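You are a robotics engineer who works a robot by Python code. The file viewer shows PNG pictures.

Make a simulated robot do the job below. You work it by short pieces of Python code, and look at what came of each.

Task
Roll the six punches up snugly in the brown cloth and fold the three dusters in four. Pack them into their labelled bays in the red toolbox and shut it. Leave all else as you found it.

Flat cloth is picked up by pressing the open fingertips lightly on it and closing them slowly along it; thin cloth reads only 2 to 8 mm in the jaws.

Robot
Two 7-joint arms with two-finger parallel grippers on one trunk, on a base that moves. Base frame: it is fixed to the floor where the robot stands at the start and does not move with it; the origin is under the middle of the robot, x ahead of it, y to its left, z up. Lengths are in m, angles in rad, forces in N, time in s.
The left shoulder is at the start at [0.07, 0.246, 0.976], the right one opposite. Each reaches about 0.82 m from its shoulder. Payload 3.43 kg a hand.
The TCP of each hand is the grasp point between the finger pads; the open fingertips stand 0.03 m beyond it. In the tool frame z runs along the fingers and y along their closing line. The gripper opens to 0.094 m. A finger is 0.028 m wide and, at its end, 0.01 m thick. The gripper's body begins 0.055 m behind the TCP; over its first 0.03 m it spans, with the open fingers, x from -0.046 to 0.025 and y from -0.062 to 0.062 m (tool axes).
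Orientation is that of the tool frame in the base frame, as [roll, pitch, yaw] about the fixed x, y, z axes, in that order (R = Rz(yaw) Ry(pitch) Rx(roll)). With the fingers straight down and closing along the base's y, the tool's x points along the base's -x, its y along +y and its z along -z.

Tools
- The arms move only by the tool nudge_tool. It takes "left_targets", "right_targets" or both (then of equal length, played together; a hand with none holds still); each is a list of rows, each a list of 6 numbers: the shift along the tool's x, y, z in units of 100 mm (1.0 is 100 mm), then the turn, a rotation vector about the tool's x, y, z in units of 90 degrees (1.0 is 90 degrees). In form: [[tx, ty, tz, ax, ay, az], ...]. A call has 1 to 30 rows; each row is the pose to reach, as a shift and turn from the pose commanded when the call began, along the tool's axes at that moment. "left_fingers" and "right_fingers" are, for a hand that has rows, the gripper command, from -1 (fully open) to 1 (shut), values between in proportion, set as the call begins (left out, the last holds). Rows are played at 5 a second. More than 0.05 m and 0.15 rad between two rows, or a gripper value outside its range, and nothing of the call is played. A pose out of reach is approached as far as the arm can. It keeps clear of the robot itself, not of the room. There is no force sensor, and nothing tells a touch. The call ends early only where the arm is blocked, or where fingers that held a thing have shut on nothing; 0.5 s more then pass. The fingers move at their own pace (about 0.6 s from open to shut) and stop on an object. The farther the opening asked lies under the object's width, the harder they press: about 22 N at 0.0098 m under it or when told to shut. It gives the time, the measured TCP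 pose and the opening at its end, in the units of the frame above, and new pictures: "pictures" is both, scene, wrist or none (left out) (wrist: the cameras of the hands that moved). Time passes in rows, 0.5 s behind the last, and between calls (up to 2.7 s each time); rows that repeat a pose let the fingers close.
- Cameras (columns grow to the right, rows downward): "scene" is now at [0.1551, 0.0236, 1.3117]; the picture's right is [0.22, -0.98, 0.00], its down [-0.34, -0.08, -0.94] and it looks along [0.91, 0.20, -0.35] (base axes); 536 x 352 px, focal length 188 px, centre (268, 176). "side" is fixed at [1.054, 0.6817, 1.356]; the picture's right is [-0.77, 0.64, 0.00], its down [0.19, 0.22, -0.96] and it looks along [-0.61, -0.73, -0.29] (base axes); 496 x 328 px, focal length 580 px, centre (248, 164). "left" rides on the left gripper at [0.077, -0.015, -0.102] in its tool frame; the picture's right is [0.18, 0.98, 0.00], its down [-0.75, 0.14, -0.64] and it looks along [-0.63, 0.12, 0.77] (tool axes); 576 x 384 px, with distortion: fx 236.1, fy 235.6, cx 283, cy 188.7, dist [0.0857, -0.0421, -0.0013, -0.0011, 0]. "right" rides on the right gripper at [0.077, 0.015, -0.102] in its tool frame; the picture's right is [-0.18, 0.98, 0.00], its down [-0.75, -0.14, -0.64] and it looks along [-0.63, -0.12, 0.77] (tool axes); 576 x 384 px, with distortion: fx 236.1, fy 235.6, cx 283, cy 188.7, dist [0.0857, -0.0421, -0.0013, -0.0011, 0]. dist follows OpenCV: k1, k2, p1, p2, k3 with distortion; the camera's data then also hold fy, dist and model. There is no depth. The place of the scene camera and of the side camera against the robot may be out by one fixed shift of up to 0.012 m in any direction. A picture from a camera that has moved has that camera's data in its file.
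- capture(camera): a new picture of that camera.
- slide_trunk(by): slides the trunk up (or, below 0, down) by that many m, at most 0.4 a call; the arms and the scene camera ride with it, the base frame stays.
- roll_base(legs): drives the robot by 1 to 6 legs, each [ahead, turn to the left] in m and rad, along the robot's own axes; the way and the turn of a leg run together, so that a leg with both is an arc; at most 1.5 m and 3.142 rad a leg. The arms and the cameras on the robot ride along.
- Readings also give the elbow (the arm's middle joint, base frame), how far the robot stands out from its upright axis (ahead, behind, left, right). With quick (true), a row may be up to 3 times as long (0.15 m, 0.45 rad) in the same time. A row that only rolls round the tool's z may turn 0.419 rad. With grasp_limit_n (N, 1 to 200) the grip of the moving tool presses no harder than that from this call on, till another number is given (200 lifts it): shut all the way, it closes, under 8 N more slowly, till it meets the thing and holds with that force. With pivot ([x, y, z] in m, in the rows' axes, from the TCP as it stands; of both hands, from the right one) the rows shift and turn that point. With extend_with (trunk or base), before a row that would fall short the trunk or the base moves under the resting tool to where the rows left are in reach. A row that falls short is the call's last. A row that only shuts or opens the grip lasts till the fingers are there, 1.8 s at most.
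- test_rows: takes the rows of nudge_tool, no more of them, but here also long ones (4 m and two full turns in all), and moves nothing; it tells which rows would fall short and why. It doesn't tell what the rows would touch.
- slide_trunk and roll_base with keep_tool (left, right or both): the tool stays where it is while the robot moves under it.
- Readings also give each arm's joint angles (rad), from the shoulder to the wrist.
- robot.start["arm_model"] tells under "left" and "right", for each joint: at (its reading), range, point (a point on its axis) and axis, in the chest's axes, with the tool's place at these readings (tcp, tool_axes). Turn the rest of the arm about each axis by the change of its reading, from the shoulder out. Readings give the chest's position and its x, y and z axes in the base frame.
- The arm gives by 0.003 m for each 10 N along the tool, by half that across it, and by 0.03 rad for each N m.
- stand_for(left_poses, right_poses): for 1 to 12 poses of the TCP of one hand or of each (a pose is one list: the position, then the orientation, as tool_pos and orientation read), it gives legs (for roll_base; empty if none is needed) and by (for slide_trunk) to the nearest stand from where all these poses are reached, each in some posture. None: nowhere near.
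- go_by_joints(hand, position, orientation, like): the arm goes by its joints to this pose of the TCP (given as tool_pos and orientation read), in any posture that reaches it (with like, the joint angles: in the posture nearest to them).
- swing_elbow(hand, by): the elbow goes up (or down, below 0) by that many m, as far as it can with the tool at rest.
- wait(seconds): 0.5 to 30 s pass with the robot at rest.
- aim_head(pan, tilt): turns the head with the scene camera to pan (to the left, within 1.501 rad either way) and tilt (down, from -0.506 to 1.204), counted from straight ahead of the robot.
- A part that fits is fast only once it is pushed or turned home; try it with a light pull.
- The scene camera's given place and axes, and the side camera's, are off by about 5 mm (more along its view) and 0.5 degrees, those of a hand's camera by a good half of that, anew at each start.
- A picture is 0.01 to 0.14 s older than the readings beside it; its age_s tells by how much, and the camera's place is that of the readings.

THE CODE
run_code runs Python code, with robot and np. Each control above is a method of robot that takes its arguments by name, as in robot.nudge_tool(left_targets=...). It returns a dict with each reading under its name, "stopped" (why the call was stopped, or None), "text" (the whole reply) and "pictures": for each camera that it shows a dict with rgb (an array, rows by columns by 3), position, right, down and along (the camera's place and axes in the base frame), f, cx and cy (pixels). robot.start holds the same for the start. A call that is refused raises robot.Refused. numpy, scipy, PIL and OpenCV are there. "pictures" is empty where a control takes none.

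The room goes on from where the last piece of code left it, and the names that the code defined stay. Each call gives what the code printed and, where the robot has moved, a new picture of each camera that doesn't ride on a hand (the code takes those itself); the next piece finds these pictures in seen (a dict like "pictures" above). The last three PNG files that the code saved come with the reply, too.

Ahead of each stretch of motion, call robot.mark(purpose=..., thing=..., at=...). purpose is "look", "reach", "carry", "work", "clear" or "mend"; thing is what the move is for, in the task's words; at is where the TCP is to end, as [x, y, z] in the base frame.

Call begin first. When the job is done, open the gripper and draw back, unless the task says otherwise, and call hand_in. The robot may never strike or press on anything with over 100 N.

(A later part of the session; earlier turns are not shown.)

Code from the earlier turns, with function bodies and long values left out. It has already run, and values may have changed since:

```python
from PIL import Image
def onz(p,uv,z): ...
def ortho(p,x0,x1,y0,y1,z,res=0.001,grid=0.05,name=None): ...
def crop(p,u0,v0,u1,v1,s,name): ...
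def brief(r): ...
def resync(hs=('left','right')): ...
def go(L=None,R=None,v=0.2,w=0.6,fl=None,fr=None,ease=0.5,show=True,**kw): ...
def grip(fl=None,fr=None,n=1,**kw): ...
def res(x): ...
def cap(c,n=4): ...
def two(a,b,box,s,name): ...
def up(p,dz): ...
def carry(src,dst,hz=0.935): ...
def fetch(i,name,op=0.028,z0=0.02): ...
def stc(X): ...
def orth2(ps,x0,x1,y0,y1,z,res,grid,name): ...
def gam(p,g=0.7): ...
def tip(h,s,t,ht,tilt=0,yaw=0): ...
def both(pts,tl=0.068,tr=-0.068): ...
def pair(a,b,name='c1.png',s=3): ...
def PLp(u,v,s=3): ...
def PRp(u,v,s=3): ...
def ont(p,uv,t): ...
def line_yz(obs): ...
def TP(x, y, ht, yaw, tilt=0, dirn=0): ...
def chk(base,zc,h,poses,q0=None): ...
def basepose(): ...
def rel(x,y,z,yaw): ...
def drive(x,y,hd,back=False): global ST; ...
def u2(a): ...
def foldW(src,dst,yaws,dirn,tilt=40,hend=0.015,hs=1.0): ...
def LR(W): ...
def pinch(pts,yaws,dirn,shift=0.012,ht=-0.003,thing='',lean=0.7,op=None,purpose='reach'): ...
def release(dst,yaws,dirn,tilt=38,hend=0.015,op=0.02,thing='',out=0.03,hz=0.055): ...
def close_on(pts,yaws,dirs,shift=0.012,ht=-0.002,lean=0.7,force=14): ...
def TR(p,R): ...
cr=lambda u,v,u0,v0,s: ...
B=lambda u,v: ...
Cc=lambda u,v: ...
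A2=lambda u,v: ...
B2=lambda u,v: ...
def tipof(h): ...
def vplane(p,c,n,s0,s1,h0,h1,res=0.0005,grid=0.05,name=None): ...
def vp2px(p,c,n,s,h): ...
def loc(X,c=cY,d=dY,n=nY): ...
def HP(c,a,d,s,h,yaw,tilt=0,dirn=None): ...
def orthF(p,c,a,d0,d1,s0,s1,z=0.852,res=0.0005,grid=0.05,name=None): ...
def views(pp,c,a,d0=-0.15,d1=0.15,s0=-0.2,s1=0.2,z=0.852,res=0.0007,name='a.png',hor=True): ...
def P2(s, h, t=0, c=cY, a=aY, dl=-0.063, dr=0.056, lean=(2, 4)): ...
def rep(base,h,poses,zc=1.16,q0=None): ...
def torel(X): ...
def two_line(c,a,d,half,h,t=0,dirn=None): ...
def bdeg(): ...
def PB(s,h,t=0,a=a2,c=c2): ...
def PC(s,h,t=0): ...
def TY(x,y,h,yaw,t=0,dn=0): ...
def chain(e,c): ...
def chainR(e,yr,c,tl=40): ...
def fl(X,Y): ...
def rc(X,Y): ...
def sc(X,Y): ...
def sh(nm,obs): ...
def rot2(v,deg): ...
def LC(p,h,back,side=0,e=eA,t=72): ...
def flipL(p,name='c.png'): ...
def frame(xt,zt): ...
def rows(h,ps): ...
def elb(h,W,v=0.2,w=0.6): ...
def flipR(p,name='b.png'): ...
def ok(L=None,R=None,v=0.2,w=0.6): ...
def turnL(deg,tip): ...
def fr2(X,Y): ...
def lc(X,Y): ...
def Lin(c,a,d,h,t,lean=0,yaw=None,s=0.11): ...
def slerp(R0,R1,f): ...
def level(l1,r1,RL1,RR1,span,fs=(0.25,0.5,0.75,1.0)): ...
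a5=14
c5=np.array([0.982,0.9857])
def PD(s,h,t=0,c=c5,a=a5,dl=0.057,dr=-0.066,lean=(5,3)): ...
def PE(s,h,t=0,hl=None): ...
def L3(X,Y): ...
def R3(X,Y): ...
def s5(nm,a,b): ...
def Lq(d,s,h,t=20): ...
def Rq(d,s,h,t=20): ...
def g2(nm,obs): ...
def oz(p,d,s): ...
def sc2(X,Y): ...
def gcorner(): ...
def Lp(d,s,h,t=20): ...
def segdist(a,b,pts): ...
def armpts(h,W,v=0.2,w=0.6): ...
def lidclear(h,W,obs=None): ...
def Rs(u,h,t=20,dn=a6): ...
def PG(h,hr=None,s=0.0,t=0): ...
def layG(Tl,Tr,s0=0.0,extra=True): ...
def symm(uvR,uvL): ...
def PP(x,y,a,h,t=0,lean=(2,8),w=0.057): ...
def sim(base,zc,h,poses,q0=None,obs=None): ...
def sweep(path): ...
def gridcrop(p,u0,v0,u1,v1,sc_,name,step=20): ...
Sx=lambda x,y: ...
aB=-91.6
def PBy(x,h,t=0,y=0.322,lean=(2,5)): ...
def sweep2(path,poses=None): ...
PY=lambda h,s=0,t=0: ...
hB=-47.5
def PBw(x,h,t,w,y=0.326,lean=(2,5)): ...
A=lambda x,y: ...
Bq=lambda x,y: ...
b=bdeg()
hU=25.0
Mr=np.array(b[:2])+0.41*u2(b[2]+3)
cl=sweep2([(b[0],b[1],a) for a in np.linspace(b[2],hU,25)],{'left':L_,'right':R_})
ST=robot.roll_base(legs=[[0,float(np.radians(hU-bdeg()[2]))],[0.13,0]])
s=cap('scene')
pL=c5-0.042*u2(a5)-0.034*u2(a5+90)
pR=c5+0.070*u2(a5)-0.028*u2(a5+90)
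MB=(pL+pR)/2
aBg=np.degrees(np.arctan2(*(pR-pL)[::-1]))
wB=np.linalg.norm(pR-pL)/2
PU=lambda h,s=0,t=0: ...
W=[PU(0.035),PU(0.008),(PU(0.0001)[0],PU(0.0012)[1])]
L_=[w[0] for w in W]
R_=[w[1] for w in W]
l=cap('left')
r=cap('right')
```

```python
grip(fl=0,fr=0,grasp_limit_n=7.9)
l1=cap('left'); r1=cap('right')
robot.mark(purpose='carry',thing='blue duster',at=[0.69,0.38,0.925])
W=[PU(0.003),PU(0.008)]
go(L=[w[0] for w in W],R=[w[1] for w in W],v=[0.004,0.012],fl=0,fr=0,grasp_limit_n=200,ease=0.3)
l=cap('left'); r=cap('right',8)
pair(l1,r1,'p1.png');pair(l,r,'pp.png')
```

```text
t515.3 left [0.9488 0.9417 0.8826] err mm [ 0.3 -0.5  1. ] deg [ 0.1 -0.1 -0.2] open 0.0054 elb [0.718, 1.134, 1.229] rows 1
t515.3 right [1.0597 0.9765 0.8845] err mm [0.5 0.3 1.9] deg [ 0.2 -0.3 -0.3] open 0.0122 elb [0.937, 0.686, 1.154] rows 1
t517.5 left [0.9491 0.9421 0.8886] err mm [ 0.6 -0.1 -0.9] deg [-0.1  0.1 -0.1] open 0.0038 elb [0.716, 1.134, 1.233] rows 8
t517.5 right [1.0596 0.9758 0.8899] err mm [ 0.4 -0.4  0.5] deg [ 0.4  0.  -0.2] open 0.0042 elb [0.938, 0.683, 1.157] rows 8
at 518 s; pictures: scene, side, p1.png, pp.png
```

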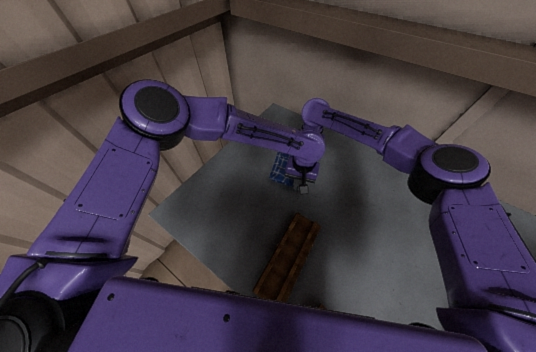

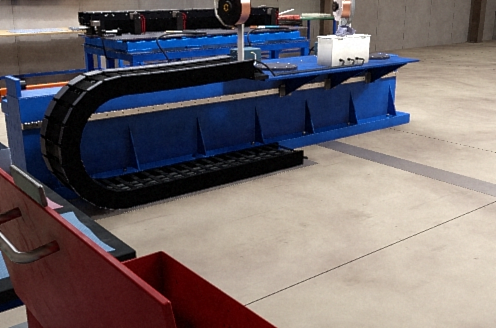

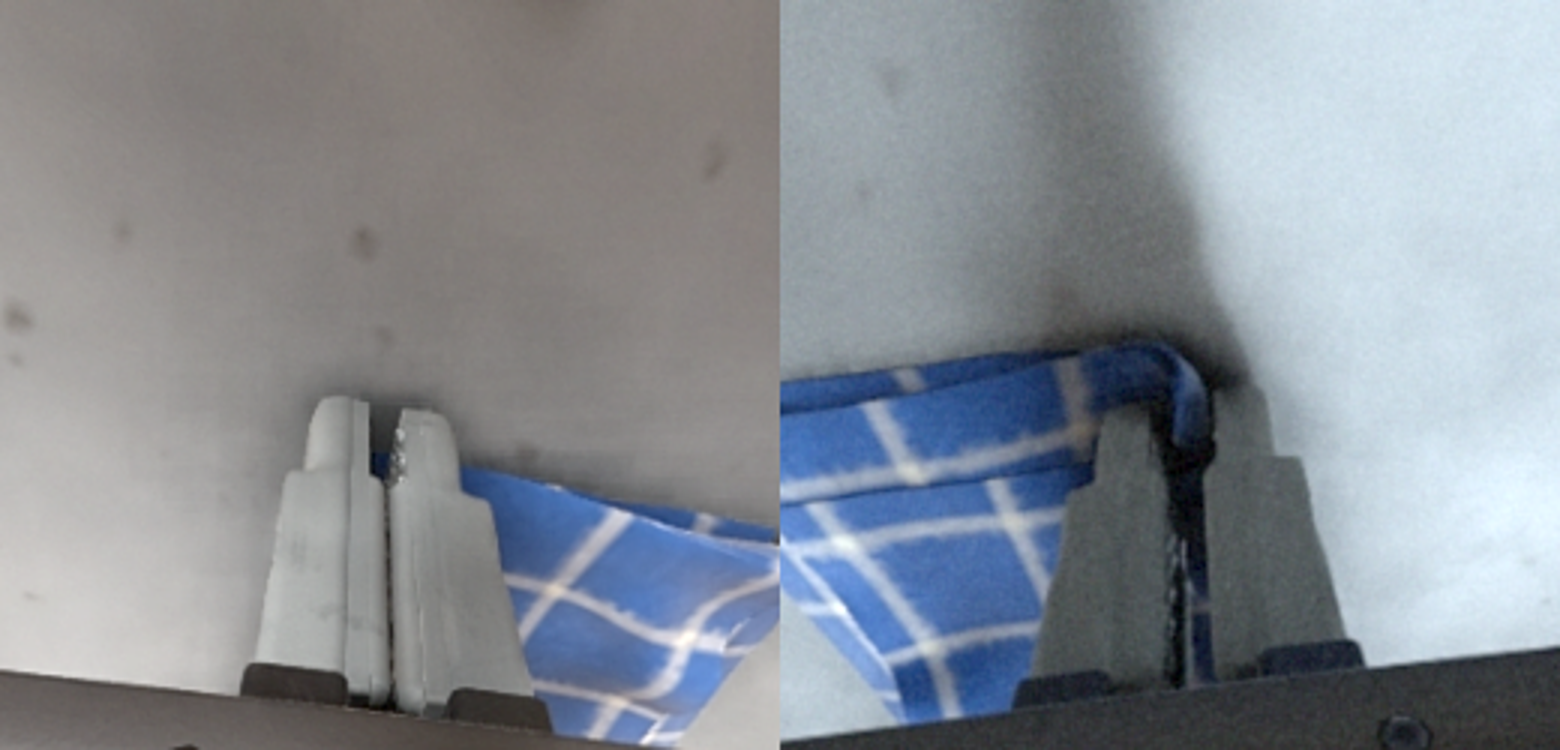

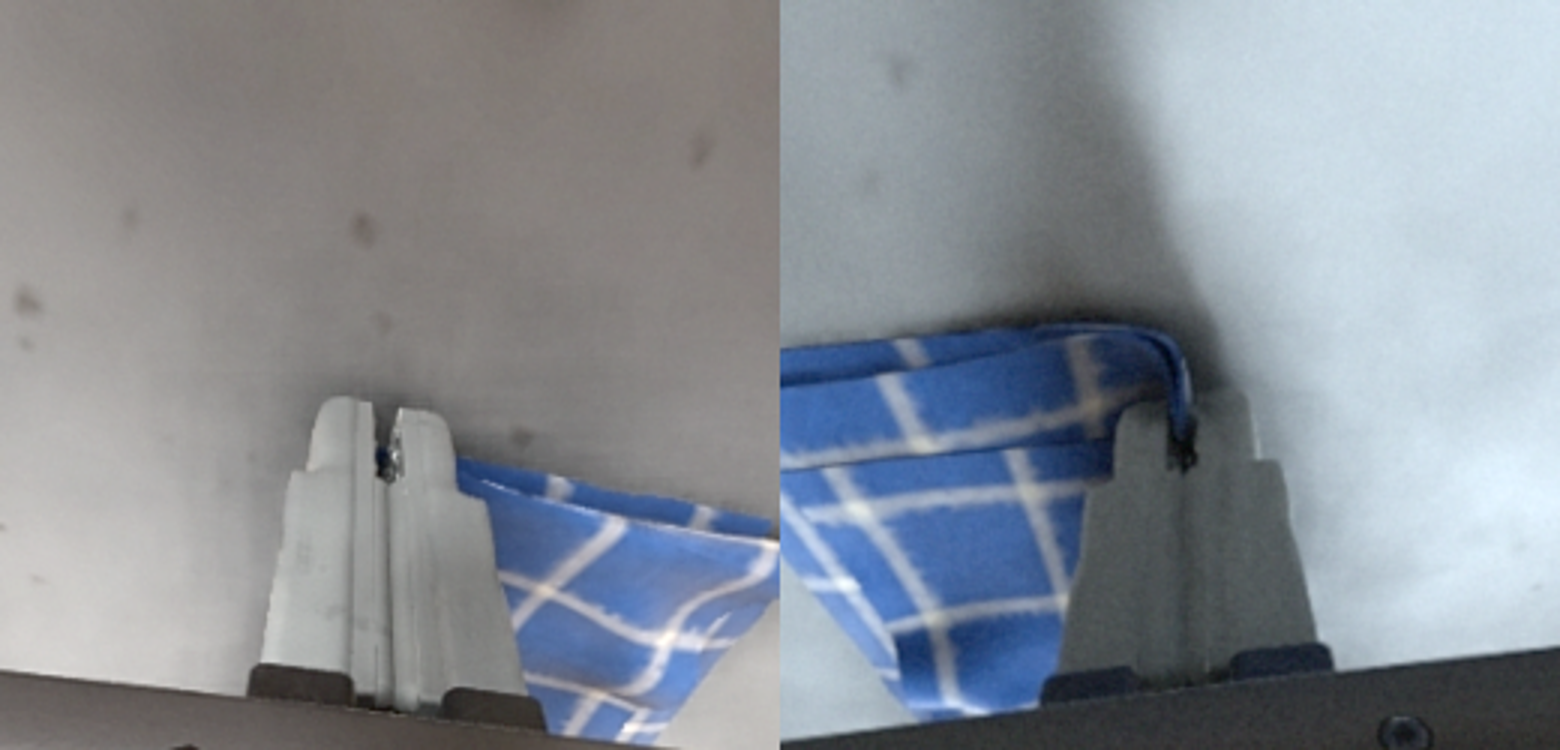

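```python
W=[PU(0.04,0.004),PU(0.075,0.018),PU(0.10,0.035)]
L_=[w[0] for w in W];R_=[w[1] for w in W];ok(L=L_,R=R_)
go(L=L_,R=R_,v=[0.04,0.06,0.06])
l=cap('left'); r=cap('right',8)
pair(l,r,'pp.png')
```

```text
t520.7 left [0.9389 0.976  0.9806] err mm [ 0.7  0.3 -0.9] deg [-0.1  0.1 -0.1] open 0.0038 elb [0.681, 1.166, 1.283] rows 13
t520.7 right [1.0495 1.0098 0.9812] err mm [ 0.6  0.1 -0.2] deg [ 0.3  0.  -0.2] open 0.0038 elb [0.925, 0.71, 1.197] rows 13
at 521 s; pictures: scene, side, pp.png
```

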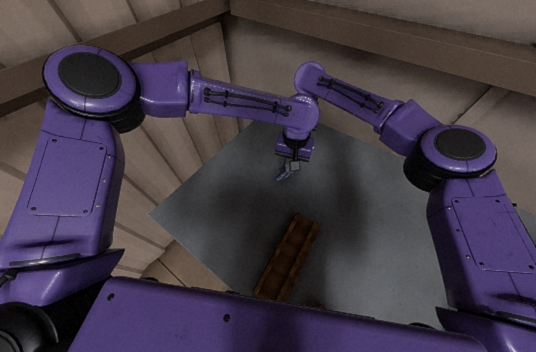

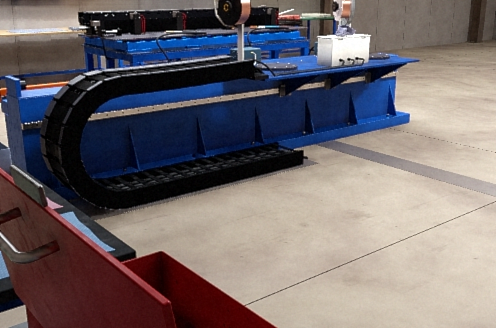

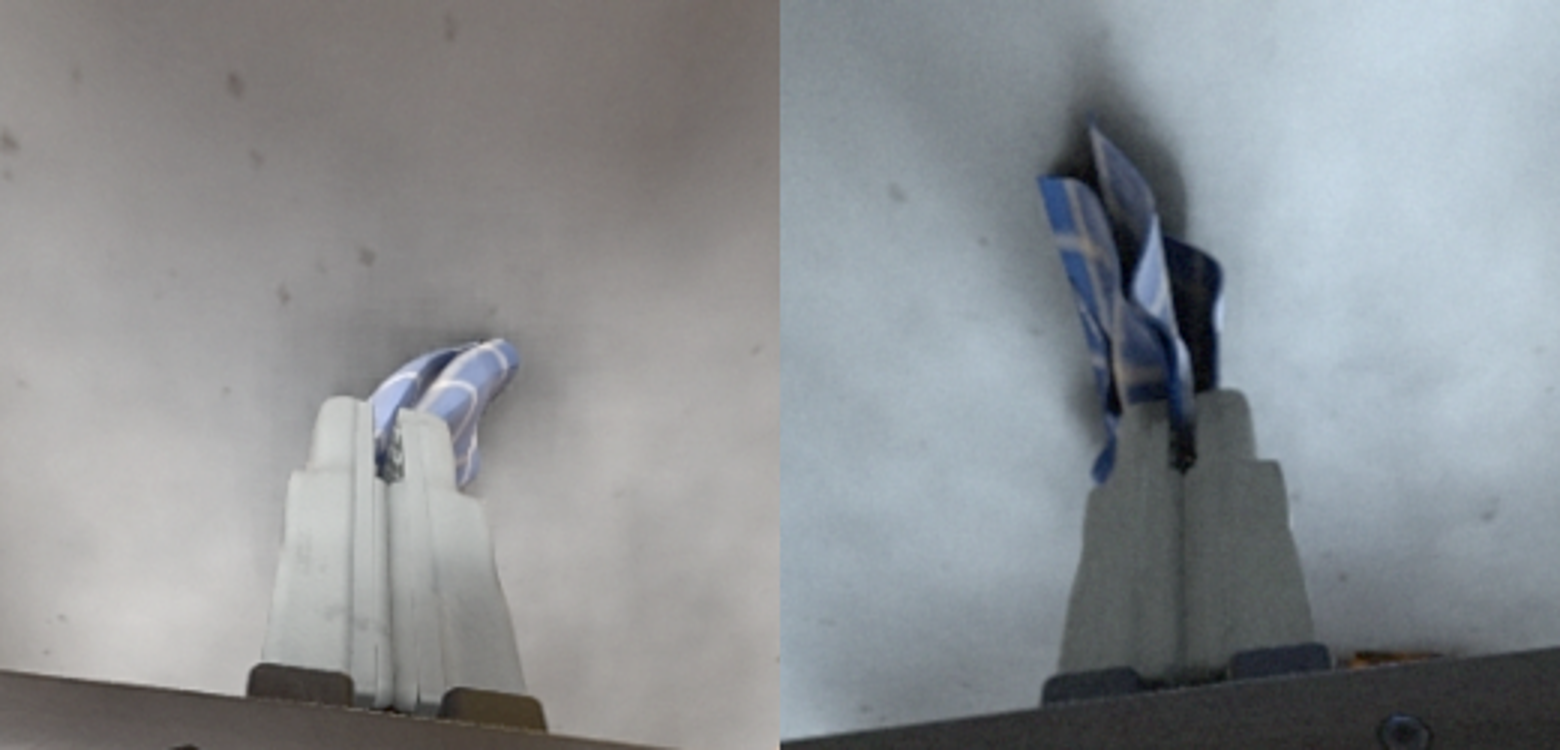

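```python
b=bdeg()
Mc=np.array(b[:2])+0.42*u2(b[2]+4);ac=b[2]+(aB-hB)
m1=MB+0.035*u2(aBg+90)
W=[PP(*(m1+0.1*(Mc-m1)),aBg-3,0.16,0,(2,5),wB),PP(*Mc,ac,0.255,0,(2,5),wB)]
L_=[w[0] for w in W];R_=[w[1] for w in W];ok(L=L_,R=R_,v=0.1)
hx,hy=np.array(b[:2])-0.128*u2(b[2]);print(hx,hy)
cl=sweep2([(b[0],b[1],b[2])]+[(hx,hy,a) for a in np.linspace(b[2],hB,25)],{'left':L_,'right':R_});print(cl);assert cl.min()>0.04
robot.mark(purpose='carry',thing='blue duster',at=[0.69,0.384,0.925])
go(L=L_,R=R_,v=0.1,w=0.4)
l1=cap('left'); r1=cap('right');pair(l1,r1,'p1.png')
assert ST['right_opening']>0.002 and ST['left_opening']>0.002
ST=robot.roll_base(legs=[[-0.128,0],[0,float(np.radians(hB-bdeg()[2]))]]);resync();brief(ST)
yU=0.328
W=[PBw(0.745,0.255,4,wB,0.352),PBw(0.783,0.225,10,wB,yU),PBw(0.795,0.16,13,wB,yU)]
L_=[w[0] for w in W];R_=[w[1] for w in W]
ok(L=L_,R=R_,v=0.1,w=0.4)
cl=np.r_[lidclear('right',R_),lidclear('left',L_)];print(cl);assert cl.min()>0.012
go(L=L_,R=R_,v=[0.1,0.09,0.07],w=0.4)
l=cap('left'); r=cap('right'); s=cap('scene')
Image.fromarray(np.hstack([gam(l)['rgb'],gam(r)['rgb']])).resize((1728,576),Image.BICUBIC).save('pp.png')
crop(gam(s),230,100,350,215,8,'s.png')
```

```text
0.38074636525438804 0.7241639675380848
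[0.358 0.221 0.148 0.231 0.145 0.16  0.153 0.067 0.063 0.069 0.191]
t524.2 left [0.8102 1.0031 1.1359] err mm [ 1.4  0.5 -0.6] deg [0.3 0.2 0. ] open 0.0038 elb [0.565, 1.239, 1.332] rows 14
t524.2 right [0.9189 0.9652 1.1365] err mm [0.5 0.  0.1] deg [ 0.1 -0.2  0. ] open 0.0038 elb [0.903, 0.625, 1.324] rows 14
t 529.7 stopped None base [0.3829, 0.7212, -0.829] chest [0.3802, 0.7226, 1.1625]
  left [0.6882, 0.4883, 1.1358] [3.141, 0.03, 1.534] open 0.0038 q [2.328, 0.611, 1.3, 2.005, -0.4, -1.78, 1.065] elb [0.842, 0.792, 1.331]
  right [0.6841, 0.3735, 1.1362] [3.14, 0.089, -1.607] open 0.0038 q [2.208, 0.319, 1.264, 1.538, -0.316, -1.81, -0.696] elb [0.354, 0.289, 1.324]
[0.413 0.103 0.029 0.081 0.257 0.099 0.03  0.094]
t533.5 left [0.7897 0.3826 1.0403] err mm [-0.2 -0.8 -0.4] deg [0.1 0.3 0.2] open 0.0035 elb [0.841, 0.708, 1.283] rows 16
t533.5 right [0.7867 0.2672 1.0409] err mm [ 0.1 -0.4  0.3] deg [0.1 0.2 0.2] open 0.0038 elb [0.41, 0.278, 1.243] rows 16
at 534 s; pictures: scene, side, p1.png, pp.png, s.png
```

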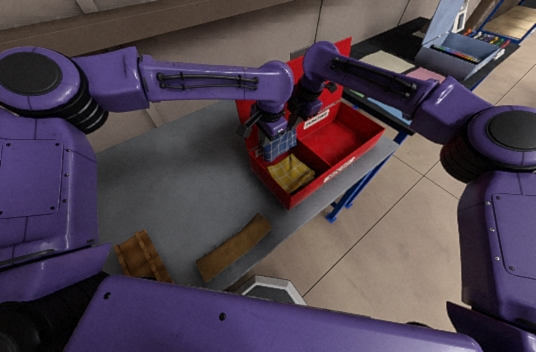

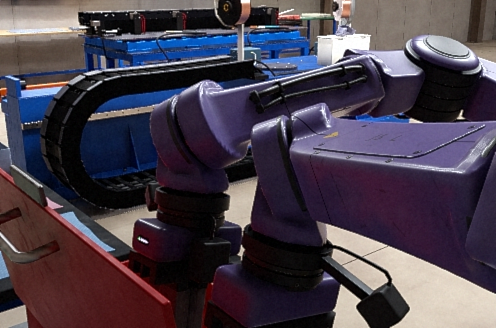

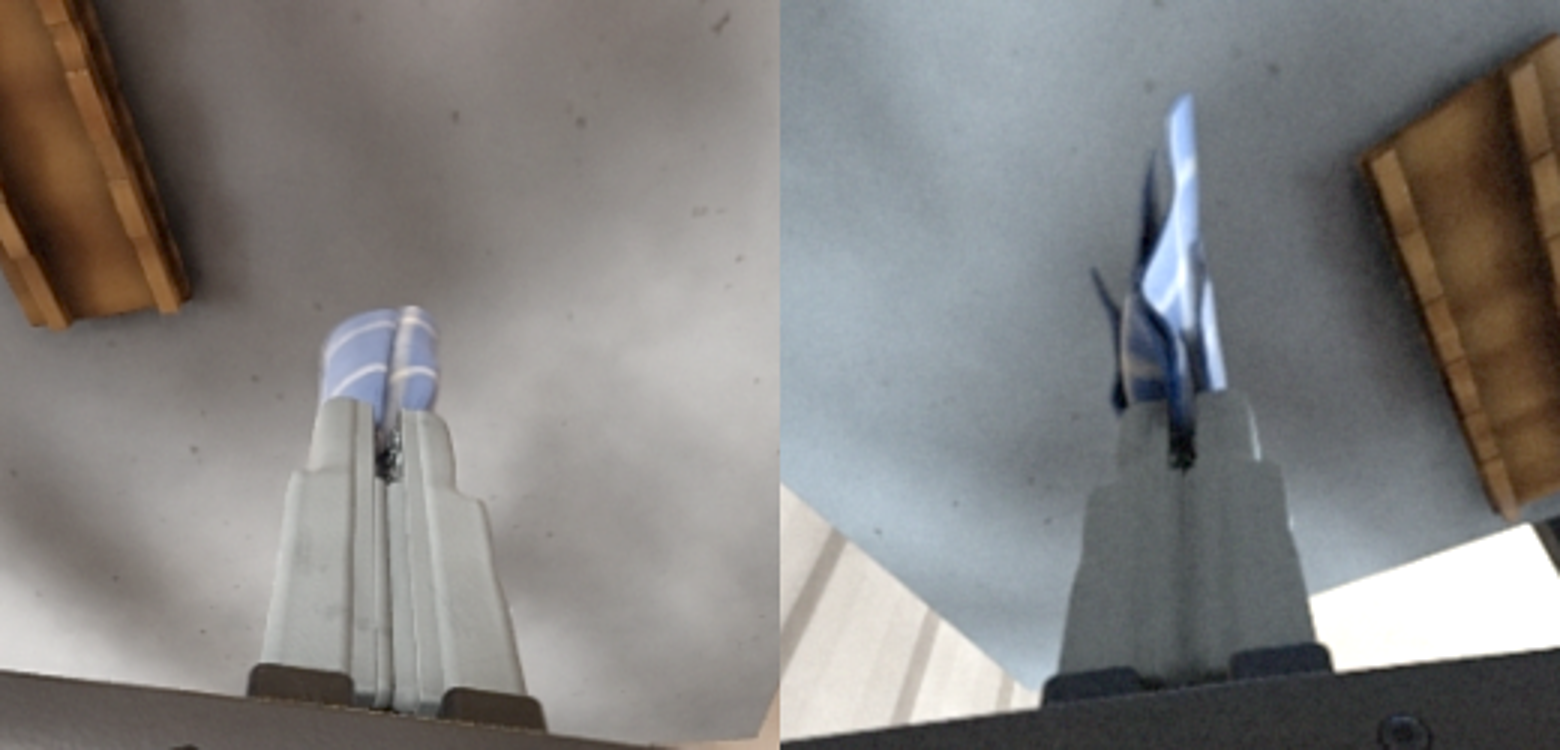

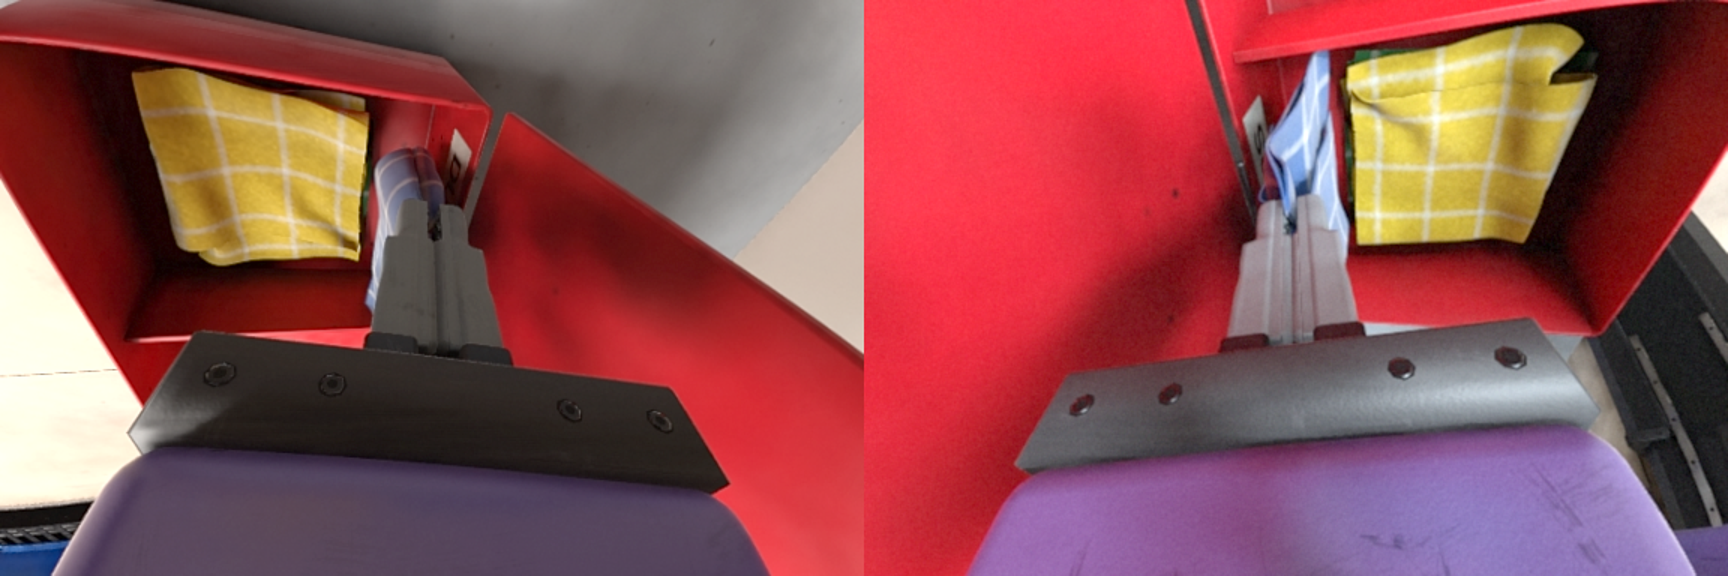

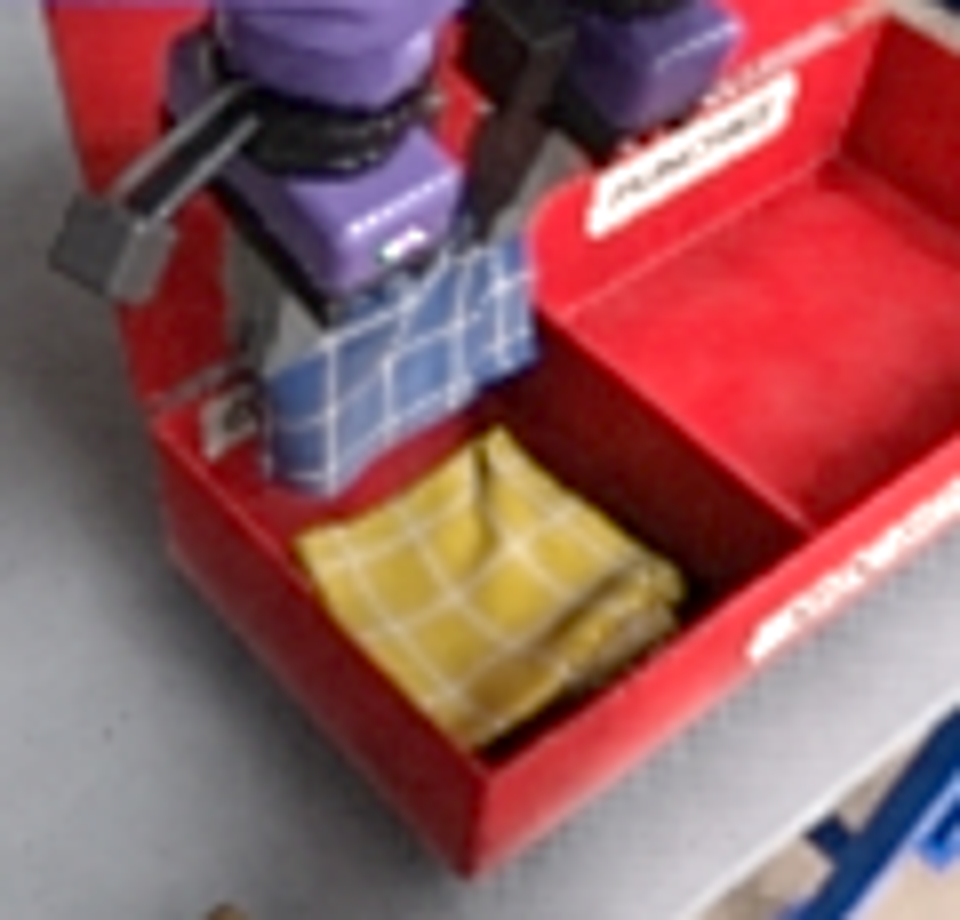

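```python
Sx=lambda x,y:(s,(230+x/8-0.5,100+y/8-0.5))
sh('right corner',[(r,((1322-864)/1.5,52/1.5)),Sx(533,362)])
sh('left corner',[(l,(425/1.5,149/1.5)),Sx(275,480)])
for p,uv in((r,((1322-864)/1.5,52/1.5)),(l,(425/1.5,149/1.5))):
    print([onz(p,uv,z).round(3) for z in (0.89,0.90,0.91,0.92)])
gridcrop(r,230,10,350,170,7,'c.png')
```

```text
right corner [0.7887 0.2335] h 0.0540 [0.0023, 0.0023]
left corner [0.8288 0.3582] h 0.0226 [0.0005, 0.0005]
[array([0.794, 0.238, 0.89 ]), array([0.792, 0.236, 0.9  ]), array([0.79 , 0.233, 0.91 ]), array([0.788, 0.231, 0.92 ])]
[array([0.824, 0.365, 0.89 ]), array([0.821, 0.369, 0.9  ]), array([0.819, 0.373, 0.91 ]), array([0.816, 0.377, 0.92 ])]
at 534 s; pictures: c.png
```

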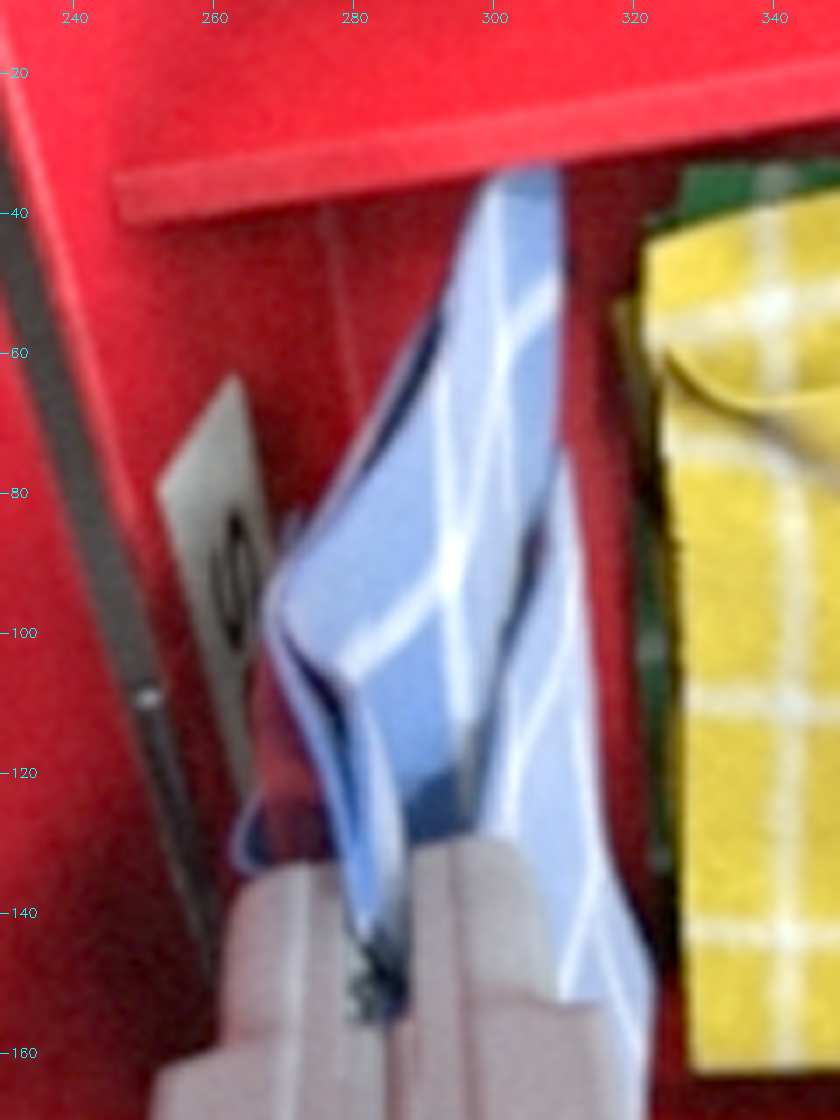

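```python
yU=0.332
lay=[(0.785,0.139,13),(0.765,0.119,12),(0.745,0.101,11),(0.716,0.074,8),(0.694,0.051,4),(0.682,0.040,0)]
W2=[PBw(*a,wB,yU) for a in lay]
L_=[w[0] for w in W2];R_=[w[1] for w in W2]
ok(L=L_,R=R_,v=0.06,w=0.4)
go(L=L_,R=R_,v=0.06,w=0.4)
l=cap('left'); r=cap('right'); s=cap('scene')
Image.fromarray(np.hstack([gam(l)['rgb'],gam(r)['rgb']])).resize((1728,576),Image.BICUBIC).save('pp.png')
crop(gam(s),230,100,350,215,8,'s.png')
```

```text
t537.5 left [0.6835 0.3898 0.921 ] err mm [-0.1 -0.6 -0.5] deg [0.1 0.2 0.1] open 0.0035 elb [0.841, 0.672, 1.223] rows 16
t537.5 right [0.6801 0.2745 0.9212] err mm [-0.3 -0.1 -0.2] deg [ 0.2 -0.1  0.1] open 0.0038 elb [0.361, 0.244, 1.218] rows 16
at 538 s; pictures: scene, side, pp.png, s.png
```

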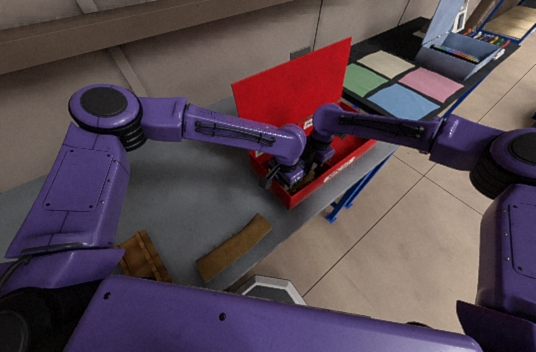

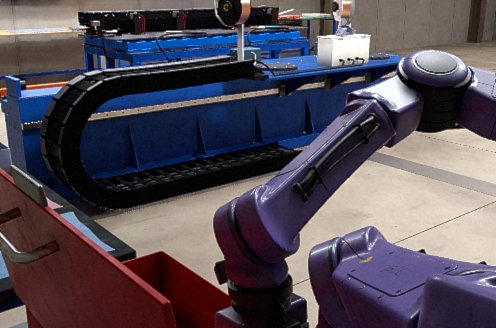

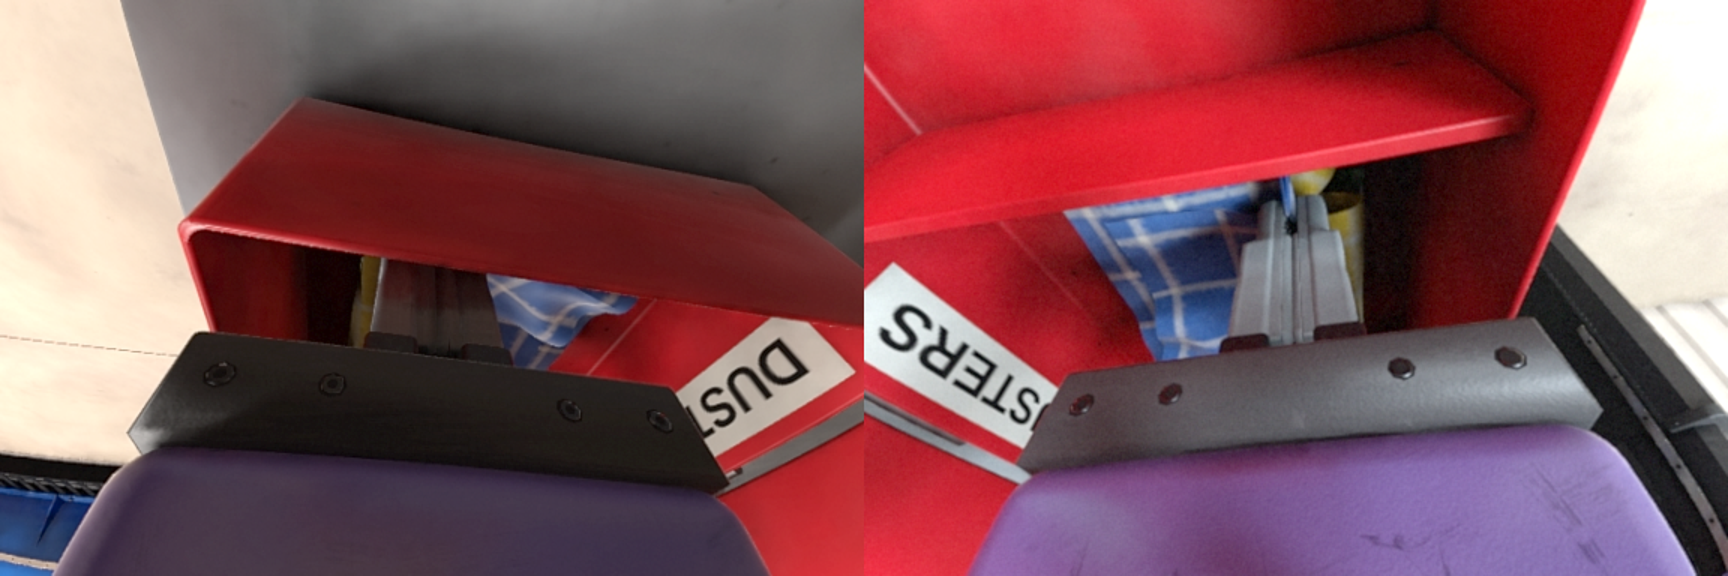

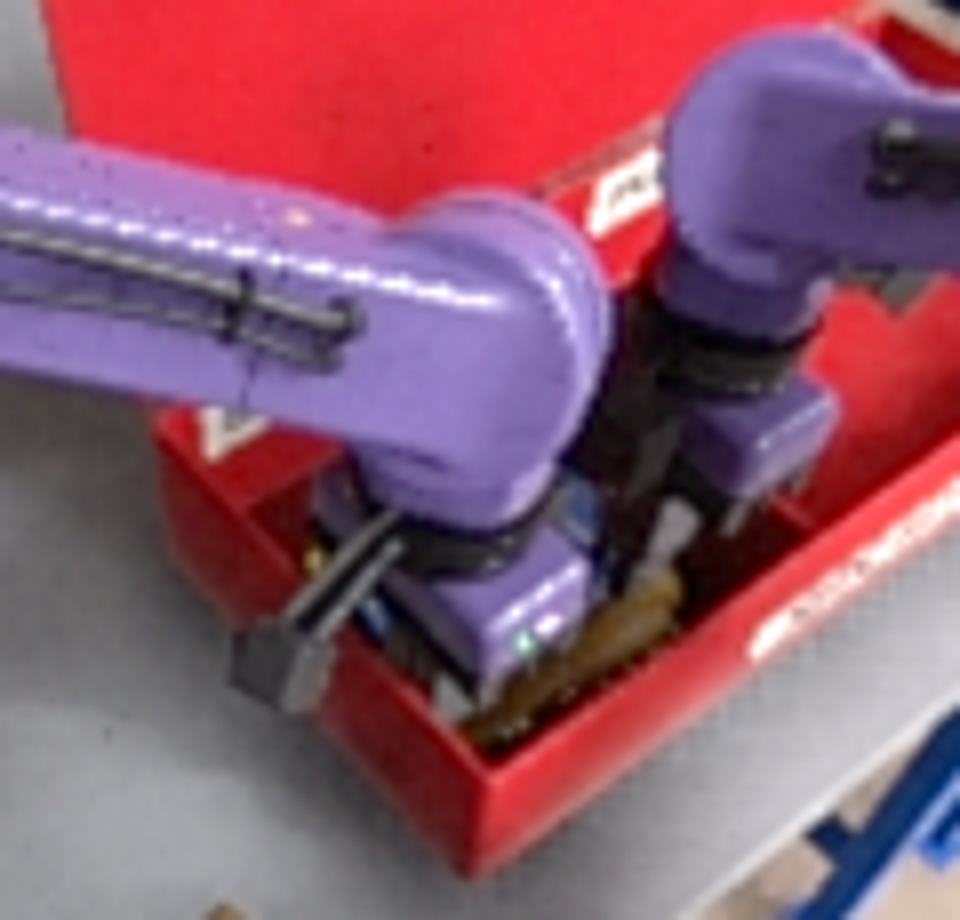

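```python
W3=[PBw(0.679,0.042,0,wB,yU),PBw(0.655,0.046,0,wB,yU),PBw(0.654,0.09,0,wB,yU),PBw(0.675,0.17,0,wB,0.328)]
L_=[w[0] for w in W3];R_=[w[1] for w in W3]
ok(L=L_,R=R_,v=0.06)
robot.mark(purpose='clear',thing='blue duster',at=[float(x) for x in L_[-1][0]])
go(L=L_,R=R_,v=[0.007,0.03,0.06,0.12],fl=0.016,fr=0.016,ease=0.3)
l=cap('left'); r=cap('right'); s=cap('scene')
ly,ry,sy=l,r,s
Image.fromarray(np.hstack([ortho(gam(p),0.61,0.85,0.20,0.43,0.884,0.0004) for p in (l,r,s)])).save('a.png')
gridcrop(l,230,40,410,200,6,'b.png');gridcrop(r,150,20,340,190,6,'c.png')
```

```text
t541.5 left [0.6768 0.3866 1.0518] err mm [0.2 0.  0.3] deg [0.1 0.3 0.1] open 0.0157 elb [0.828, 0.69, 1.286] rows 16
t541.5 right [0.673  0.2705 1.0513] err mm [-0.4 -0.3 -0.1] deg [ 0.2 -0.1 -0. ] open 0.0157 elb [0.338, 0.255, 1.278] rows 16
at 542 s; pictures: scene, side, a.png, b.png, c.png
```

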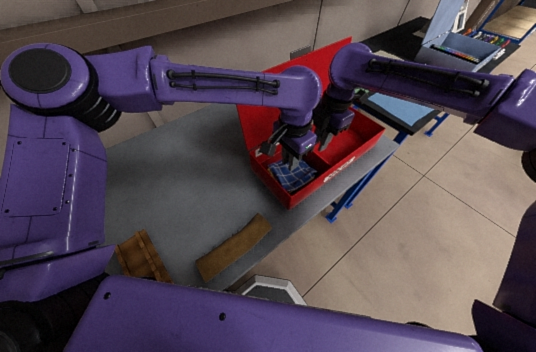

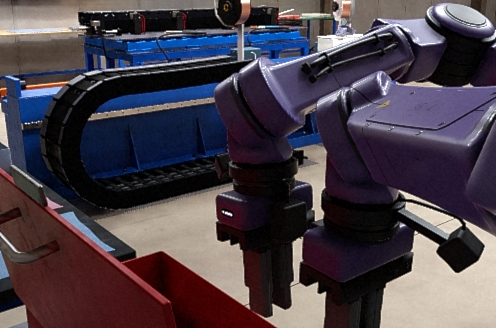

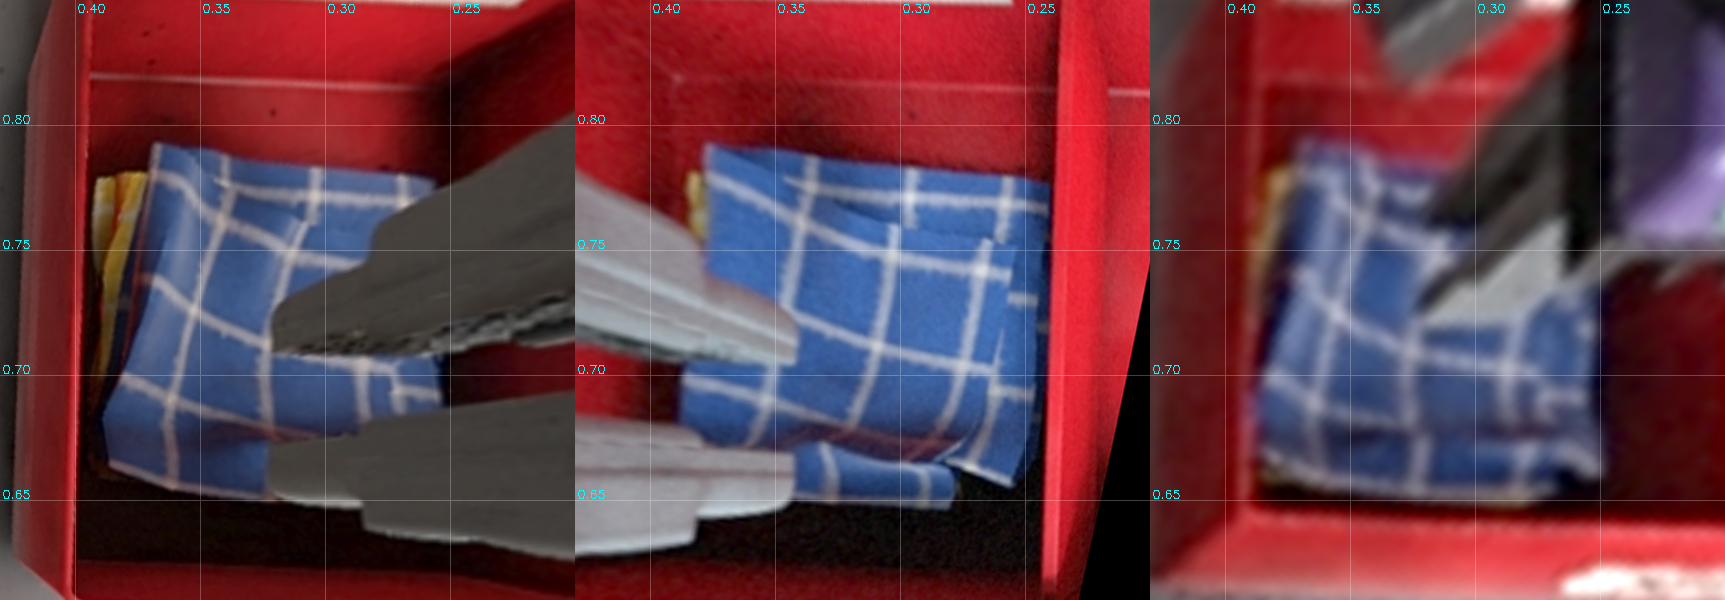

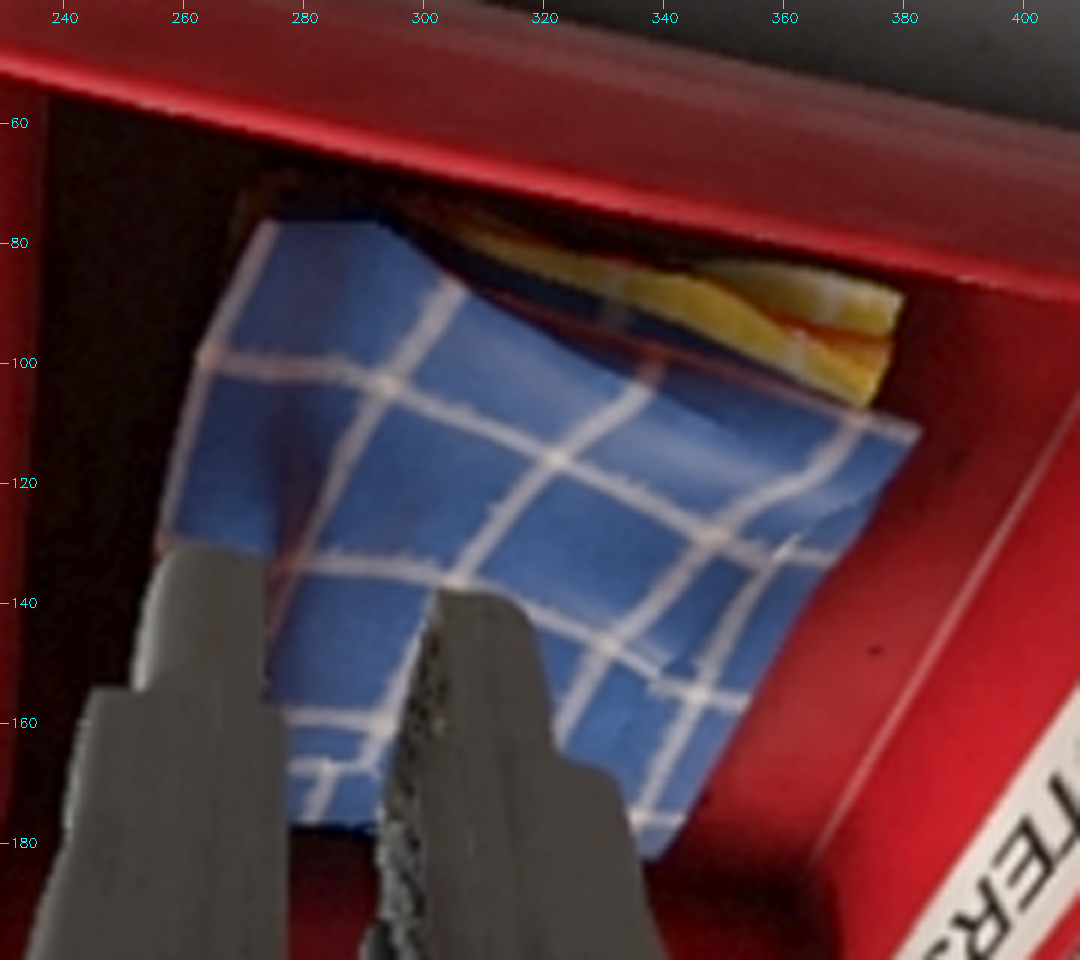

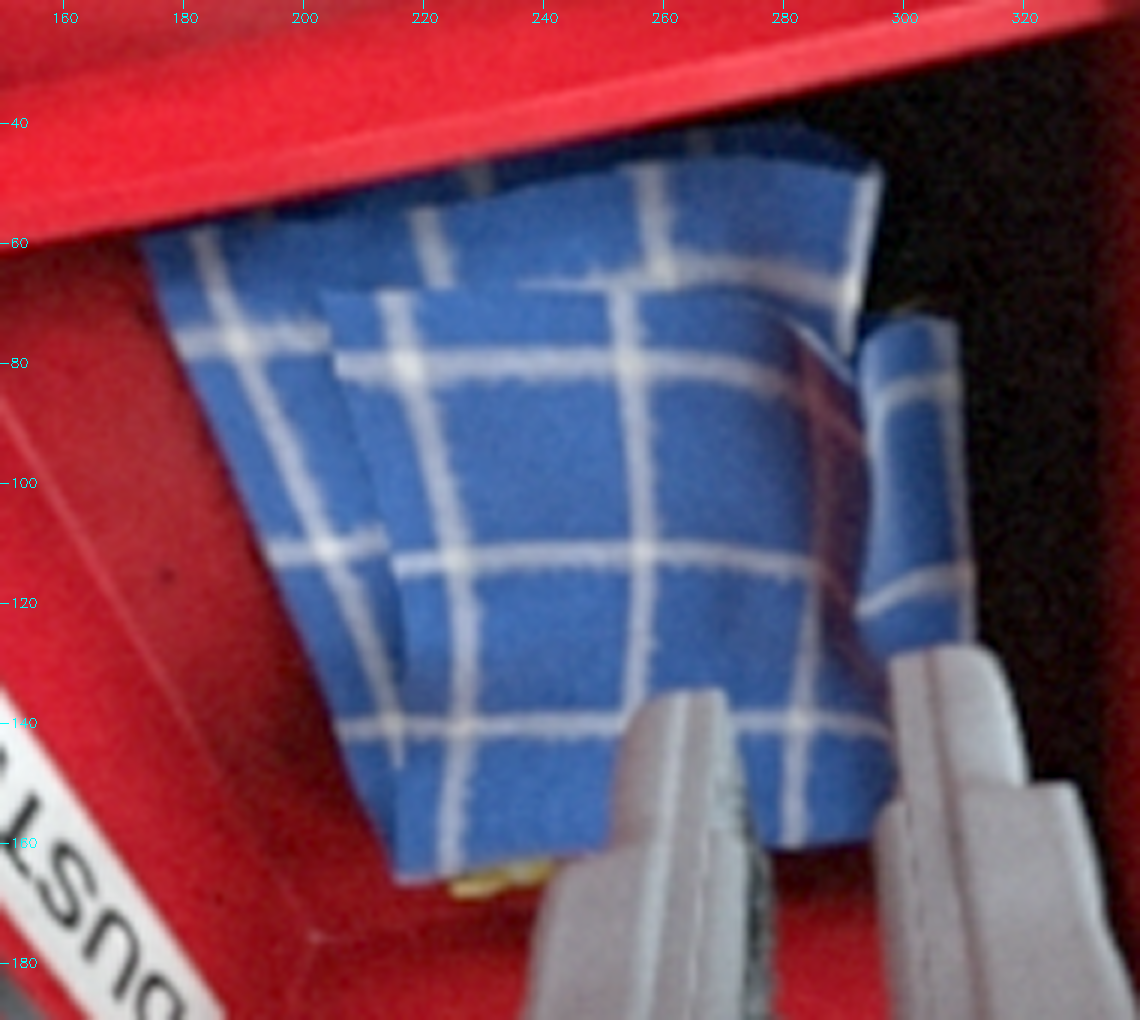

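```python
A=lambda x,y:(ly,(230+x/6-0.5,40+y/6-0.5));Bq=lambda x,y:(ry,(150+x/6-0.5,20+y/6-0.5))
for nm,a_,b_ in (('p1',(385,385),(800,718)),('p2',(555,457),(636,722)),('p3',(713,537),(458,725)),('p4',(455,582),(641,552)),('p5',(607,648),(455,560)),('p6',(300,560),(815,570)),('fold',(165,548),(965,578)),('BL',(918,430),(397,882)),('edge',(852,418),(450,872)),('e2',(455,285),(793,843)),('inner',(325,765),(665,272))):
    sh(nm,[A(*a_),Bq(*b_)])
crop(gam(sy),255,140,325,205,14,'s.png')
```

```text
p1 [0.6908 0.3583] h 0.0240 [0.0001, 0.0001]
p2 [0.7266 0.3502] h 0.0260 [0.0004, 0.0004]
p3 [0.7628 0.3402] h 0.0301 [0.0001, 0.0001]
p4 [0.7149 0.3158] h 0.0187 [0.0001, 0.0001]
p5 [0.7512 0.3075] h 0.0233 [0.0, 0.0]
p6 [0.6797 0.3216] h 0.0297 [0.0001, 0.0001]
fold [0.6514 0.3247] h 0.0390 [0.0005, 0.0005]
BL [0.7887 0.3713] h 0.0401 [0.0, 0.0]
edge [0.776  0.3715] h 0.0396 [0.0, 0.0]
e2 [0.6982 0.3826] h 0.0366 [0.0004, 0.0004]
inner [0.6944 0.2651] h 0.0232 [0.0005, 0.0005]
at 542 s; pictures: s.png
```

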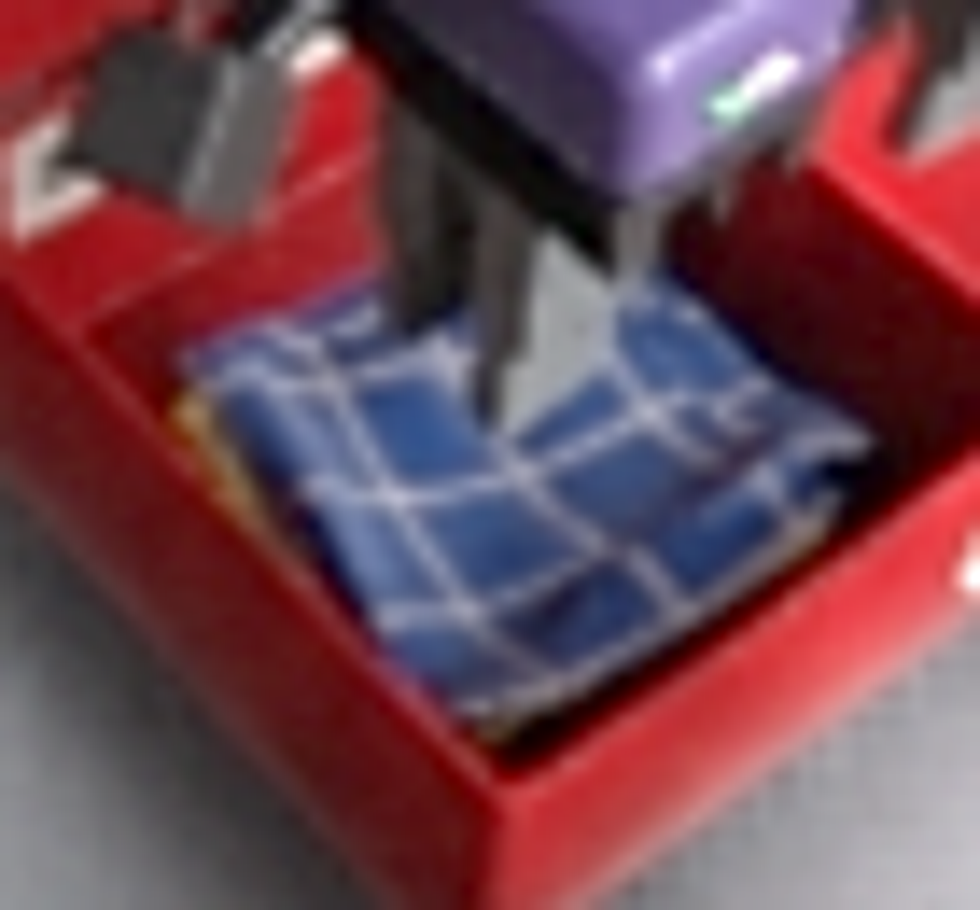

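```python
yP=0.327
W=[PBw(0.670,0.07,0,wB,yP),PBw(0.665,0.042,0,wB,yP),PBw(0.658,0.023,0,wB,yP)]
L_=[w[0] for w in W];R_=[w[1] for w in W];ok(L=L_,R=R_)
robot.mark(purpose='work',thing='blue duster',at=[float(x) for x in L_[-1][0]])
go(L=L_,R=R_,v=[0.12,0.05,0.03],ease=0.3)
W=[PBw(0.658,0.07,0,wB,yP),PBw(0.675,0.17,0,wB,0.328)]
L_=[w[0] for w in W];R_=[w[1] for w in W]
robot.mark(purpose='clear',thing='blue duster',at=[float(x) for x in L_[-1][0]])
go(L=L_,R=R_,v=[0.07,0.12],ease=0.3)
l=cap('left'); r=cap('right'); s=cap('scene')
ly,ry,sy=l,r,s
Image.fromarray(np.hstack([ortho(gam(p),0.61,0.85,0.20,0.43,0.884,0.0004) for p in (l,r,s)])).save('a.png')
gridcrop(l,230,40,410,200,6,'b.png');gridcrop(r,150,20,340,190,6,'c.png')
```

```text
t544.3 left [0.659  0.3857 0.9045] err mm [-0.6 -0.3  0. ] deg [0.1 0.3 0.1] open 0.0157 elb [0.831, 0.655, 1.214] rows 12
t544.3 right [0.6565 0.27   0.9043] err mm [ 0.1 -0.3 -0.1] deg [ 0.2 -0.2  0.1] open 0.016 elb [0.343, 0.235, 1.215] rows 12
t546.9 left [0.6769 0.3862 1.0516] err mm [ 0.3 -0.4  0.1] deg [0.1 0.3 0.1] open 0.0157 elb [0.829, 0.69, 1.285] rows 10
t546.9 right [0.6731 0.2707 1.0513] err mm [-0.3 -0.1 -0.1] deg [ 0.2 -0.2 -0. ] open 0.0157 elb [0.338, 0.254, 1.278] rows 10
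at 547 s; pictures: scene, side, a.png, b.png, c.png
```

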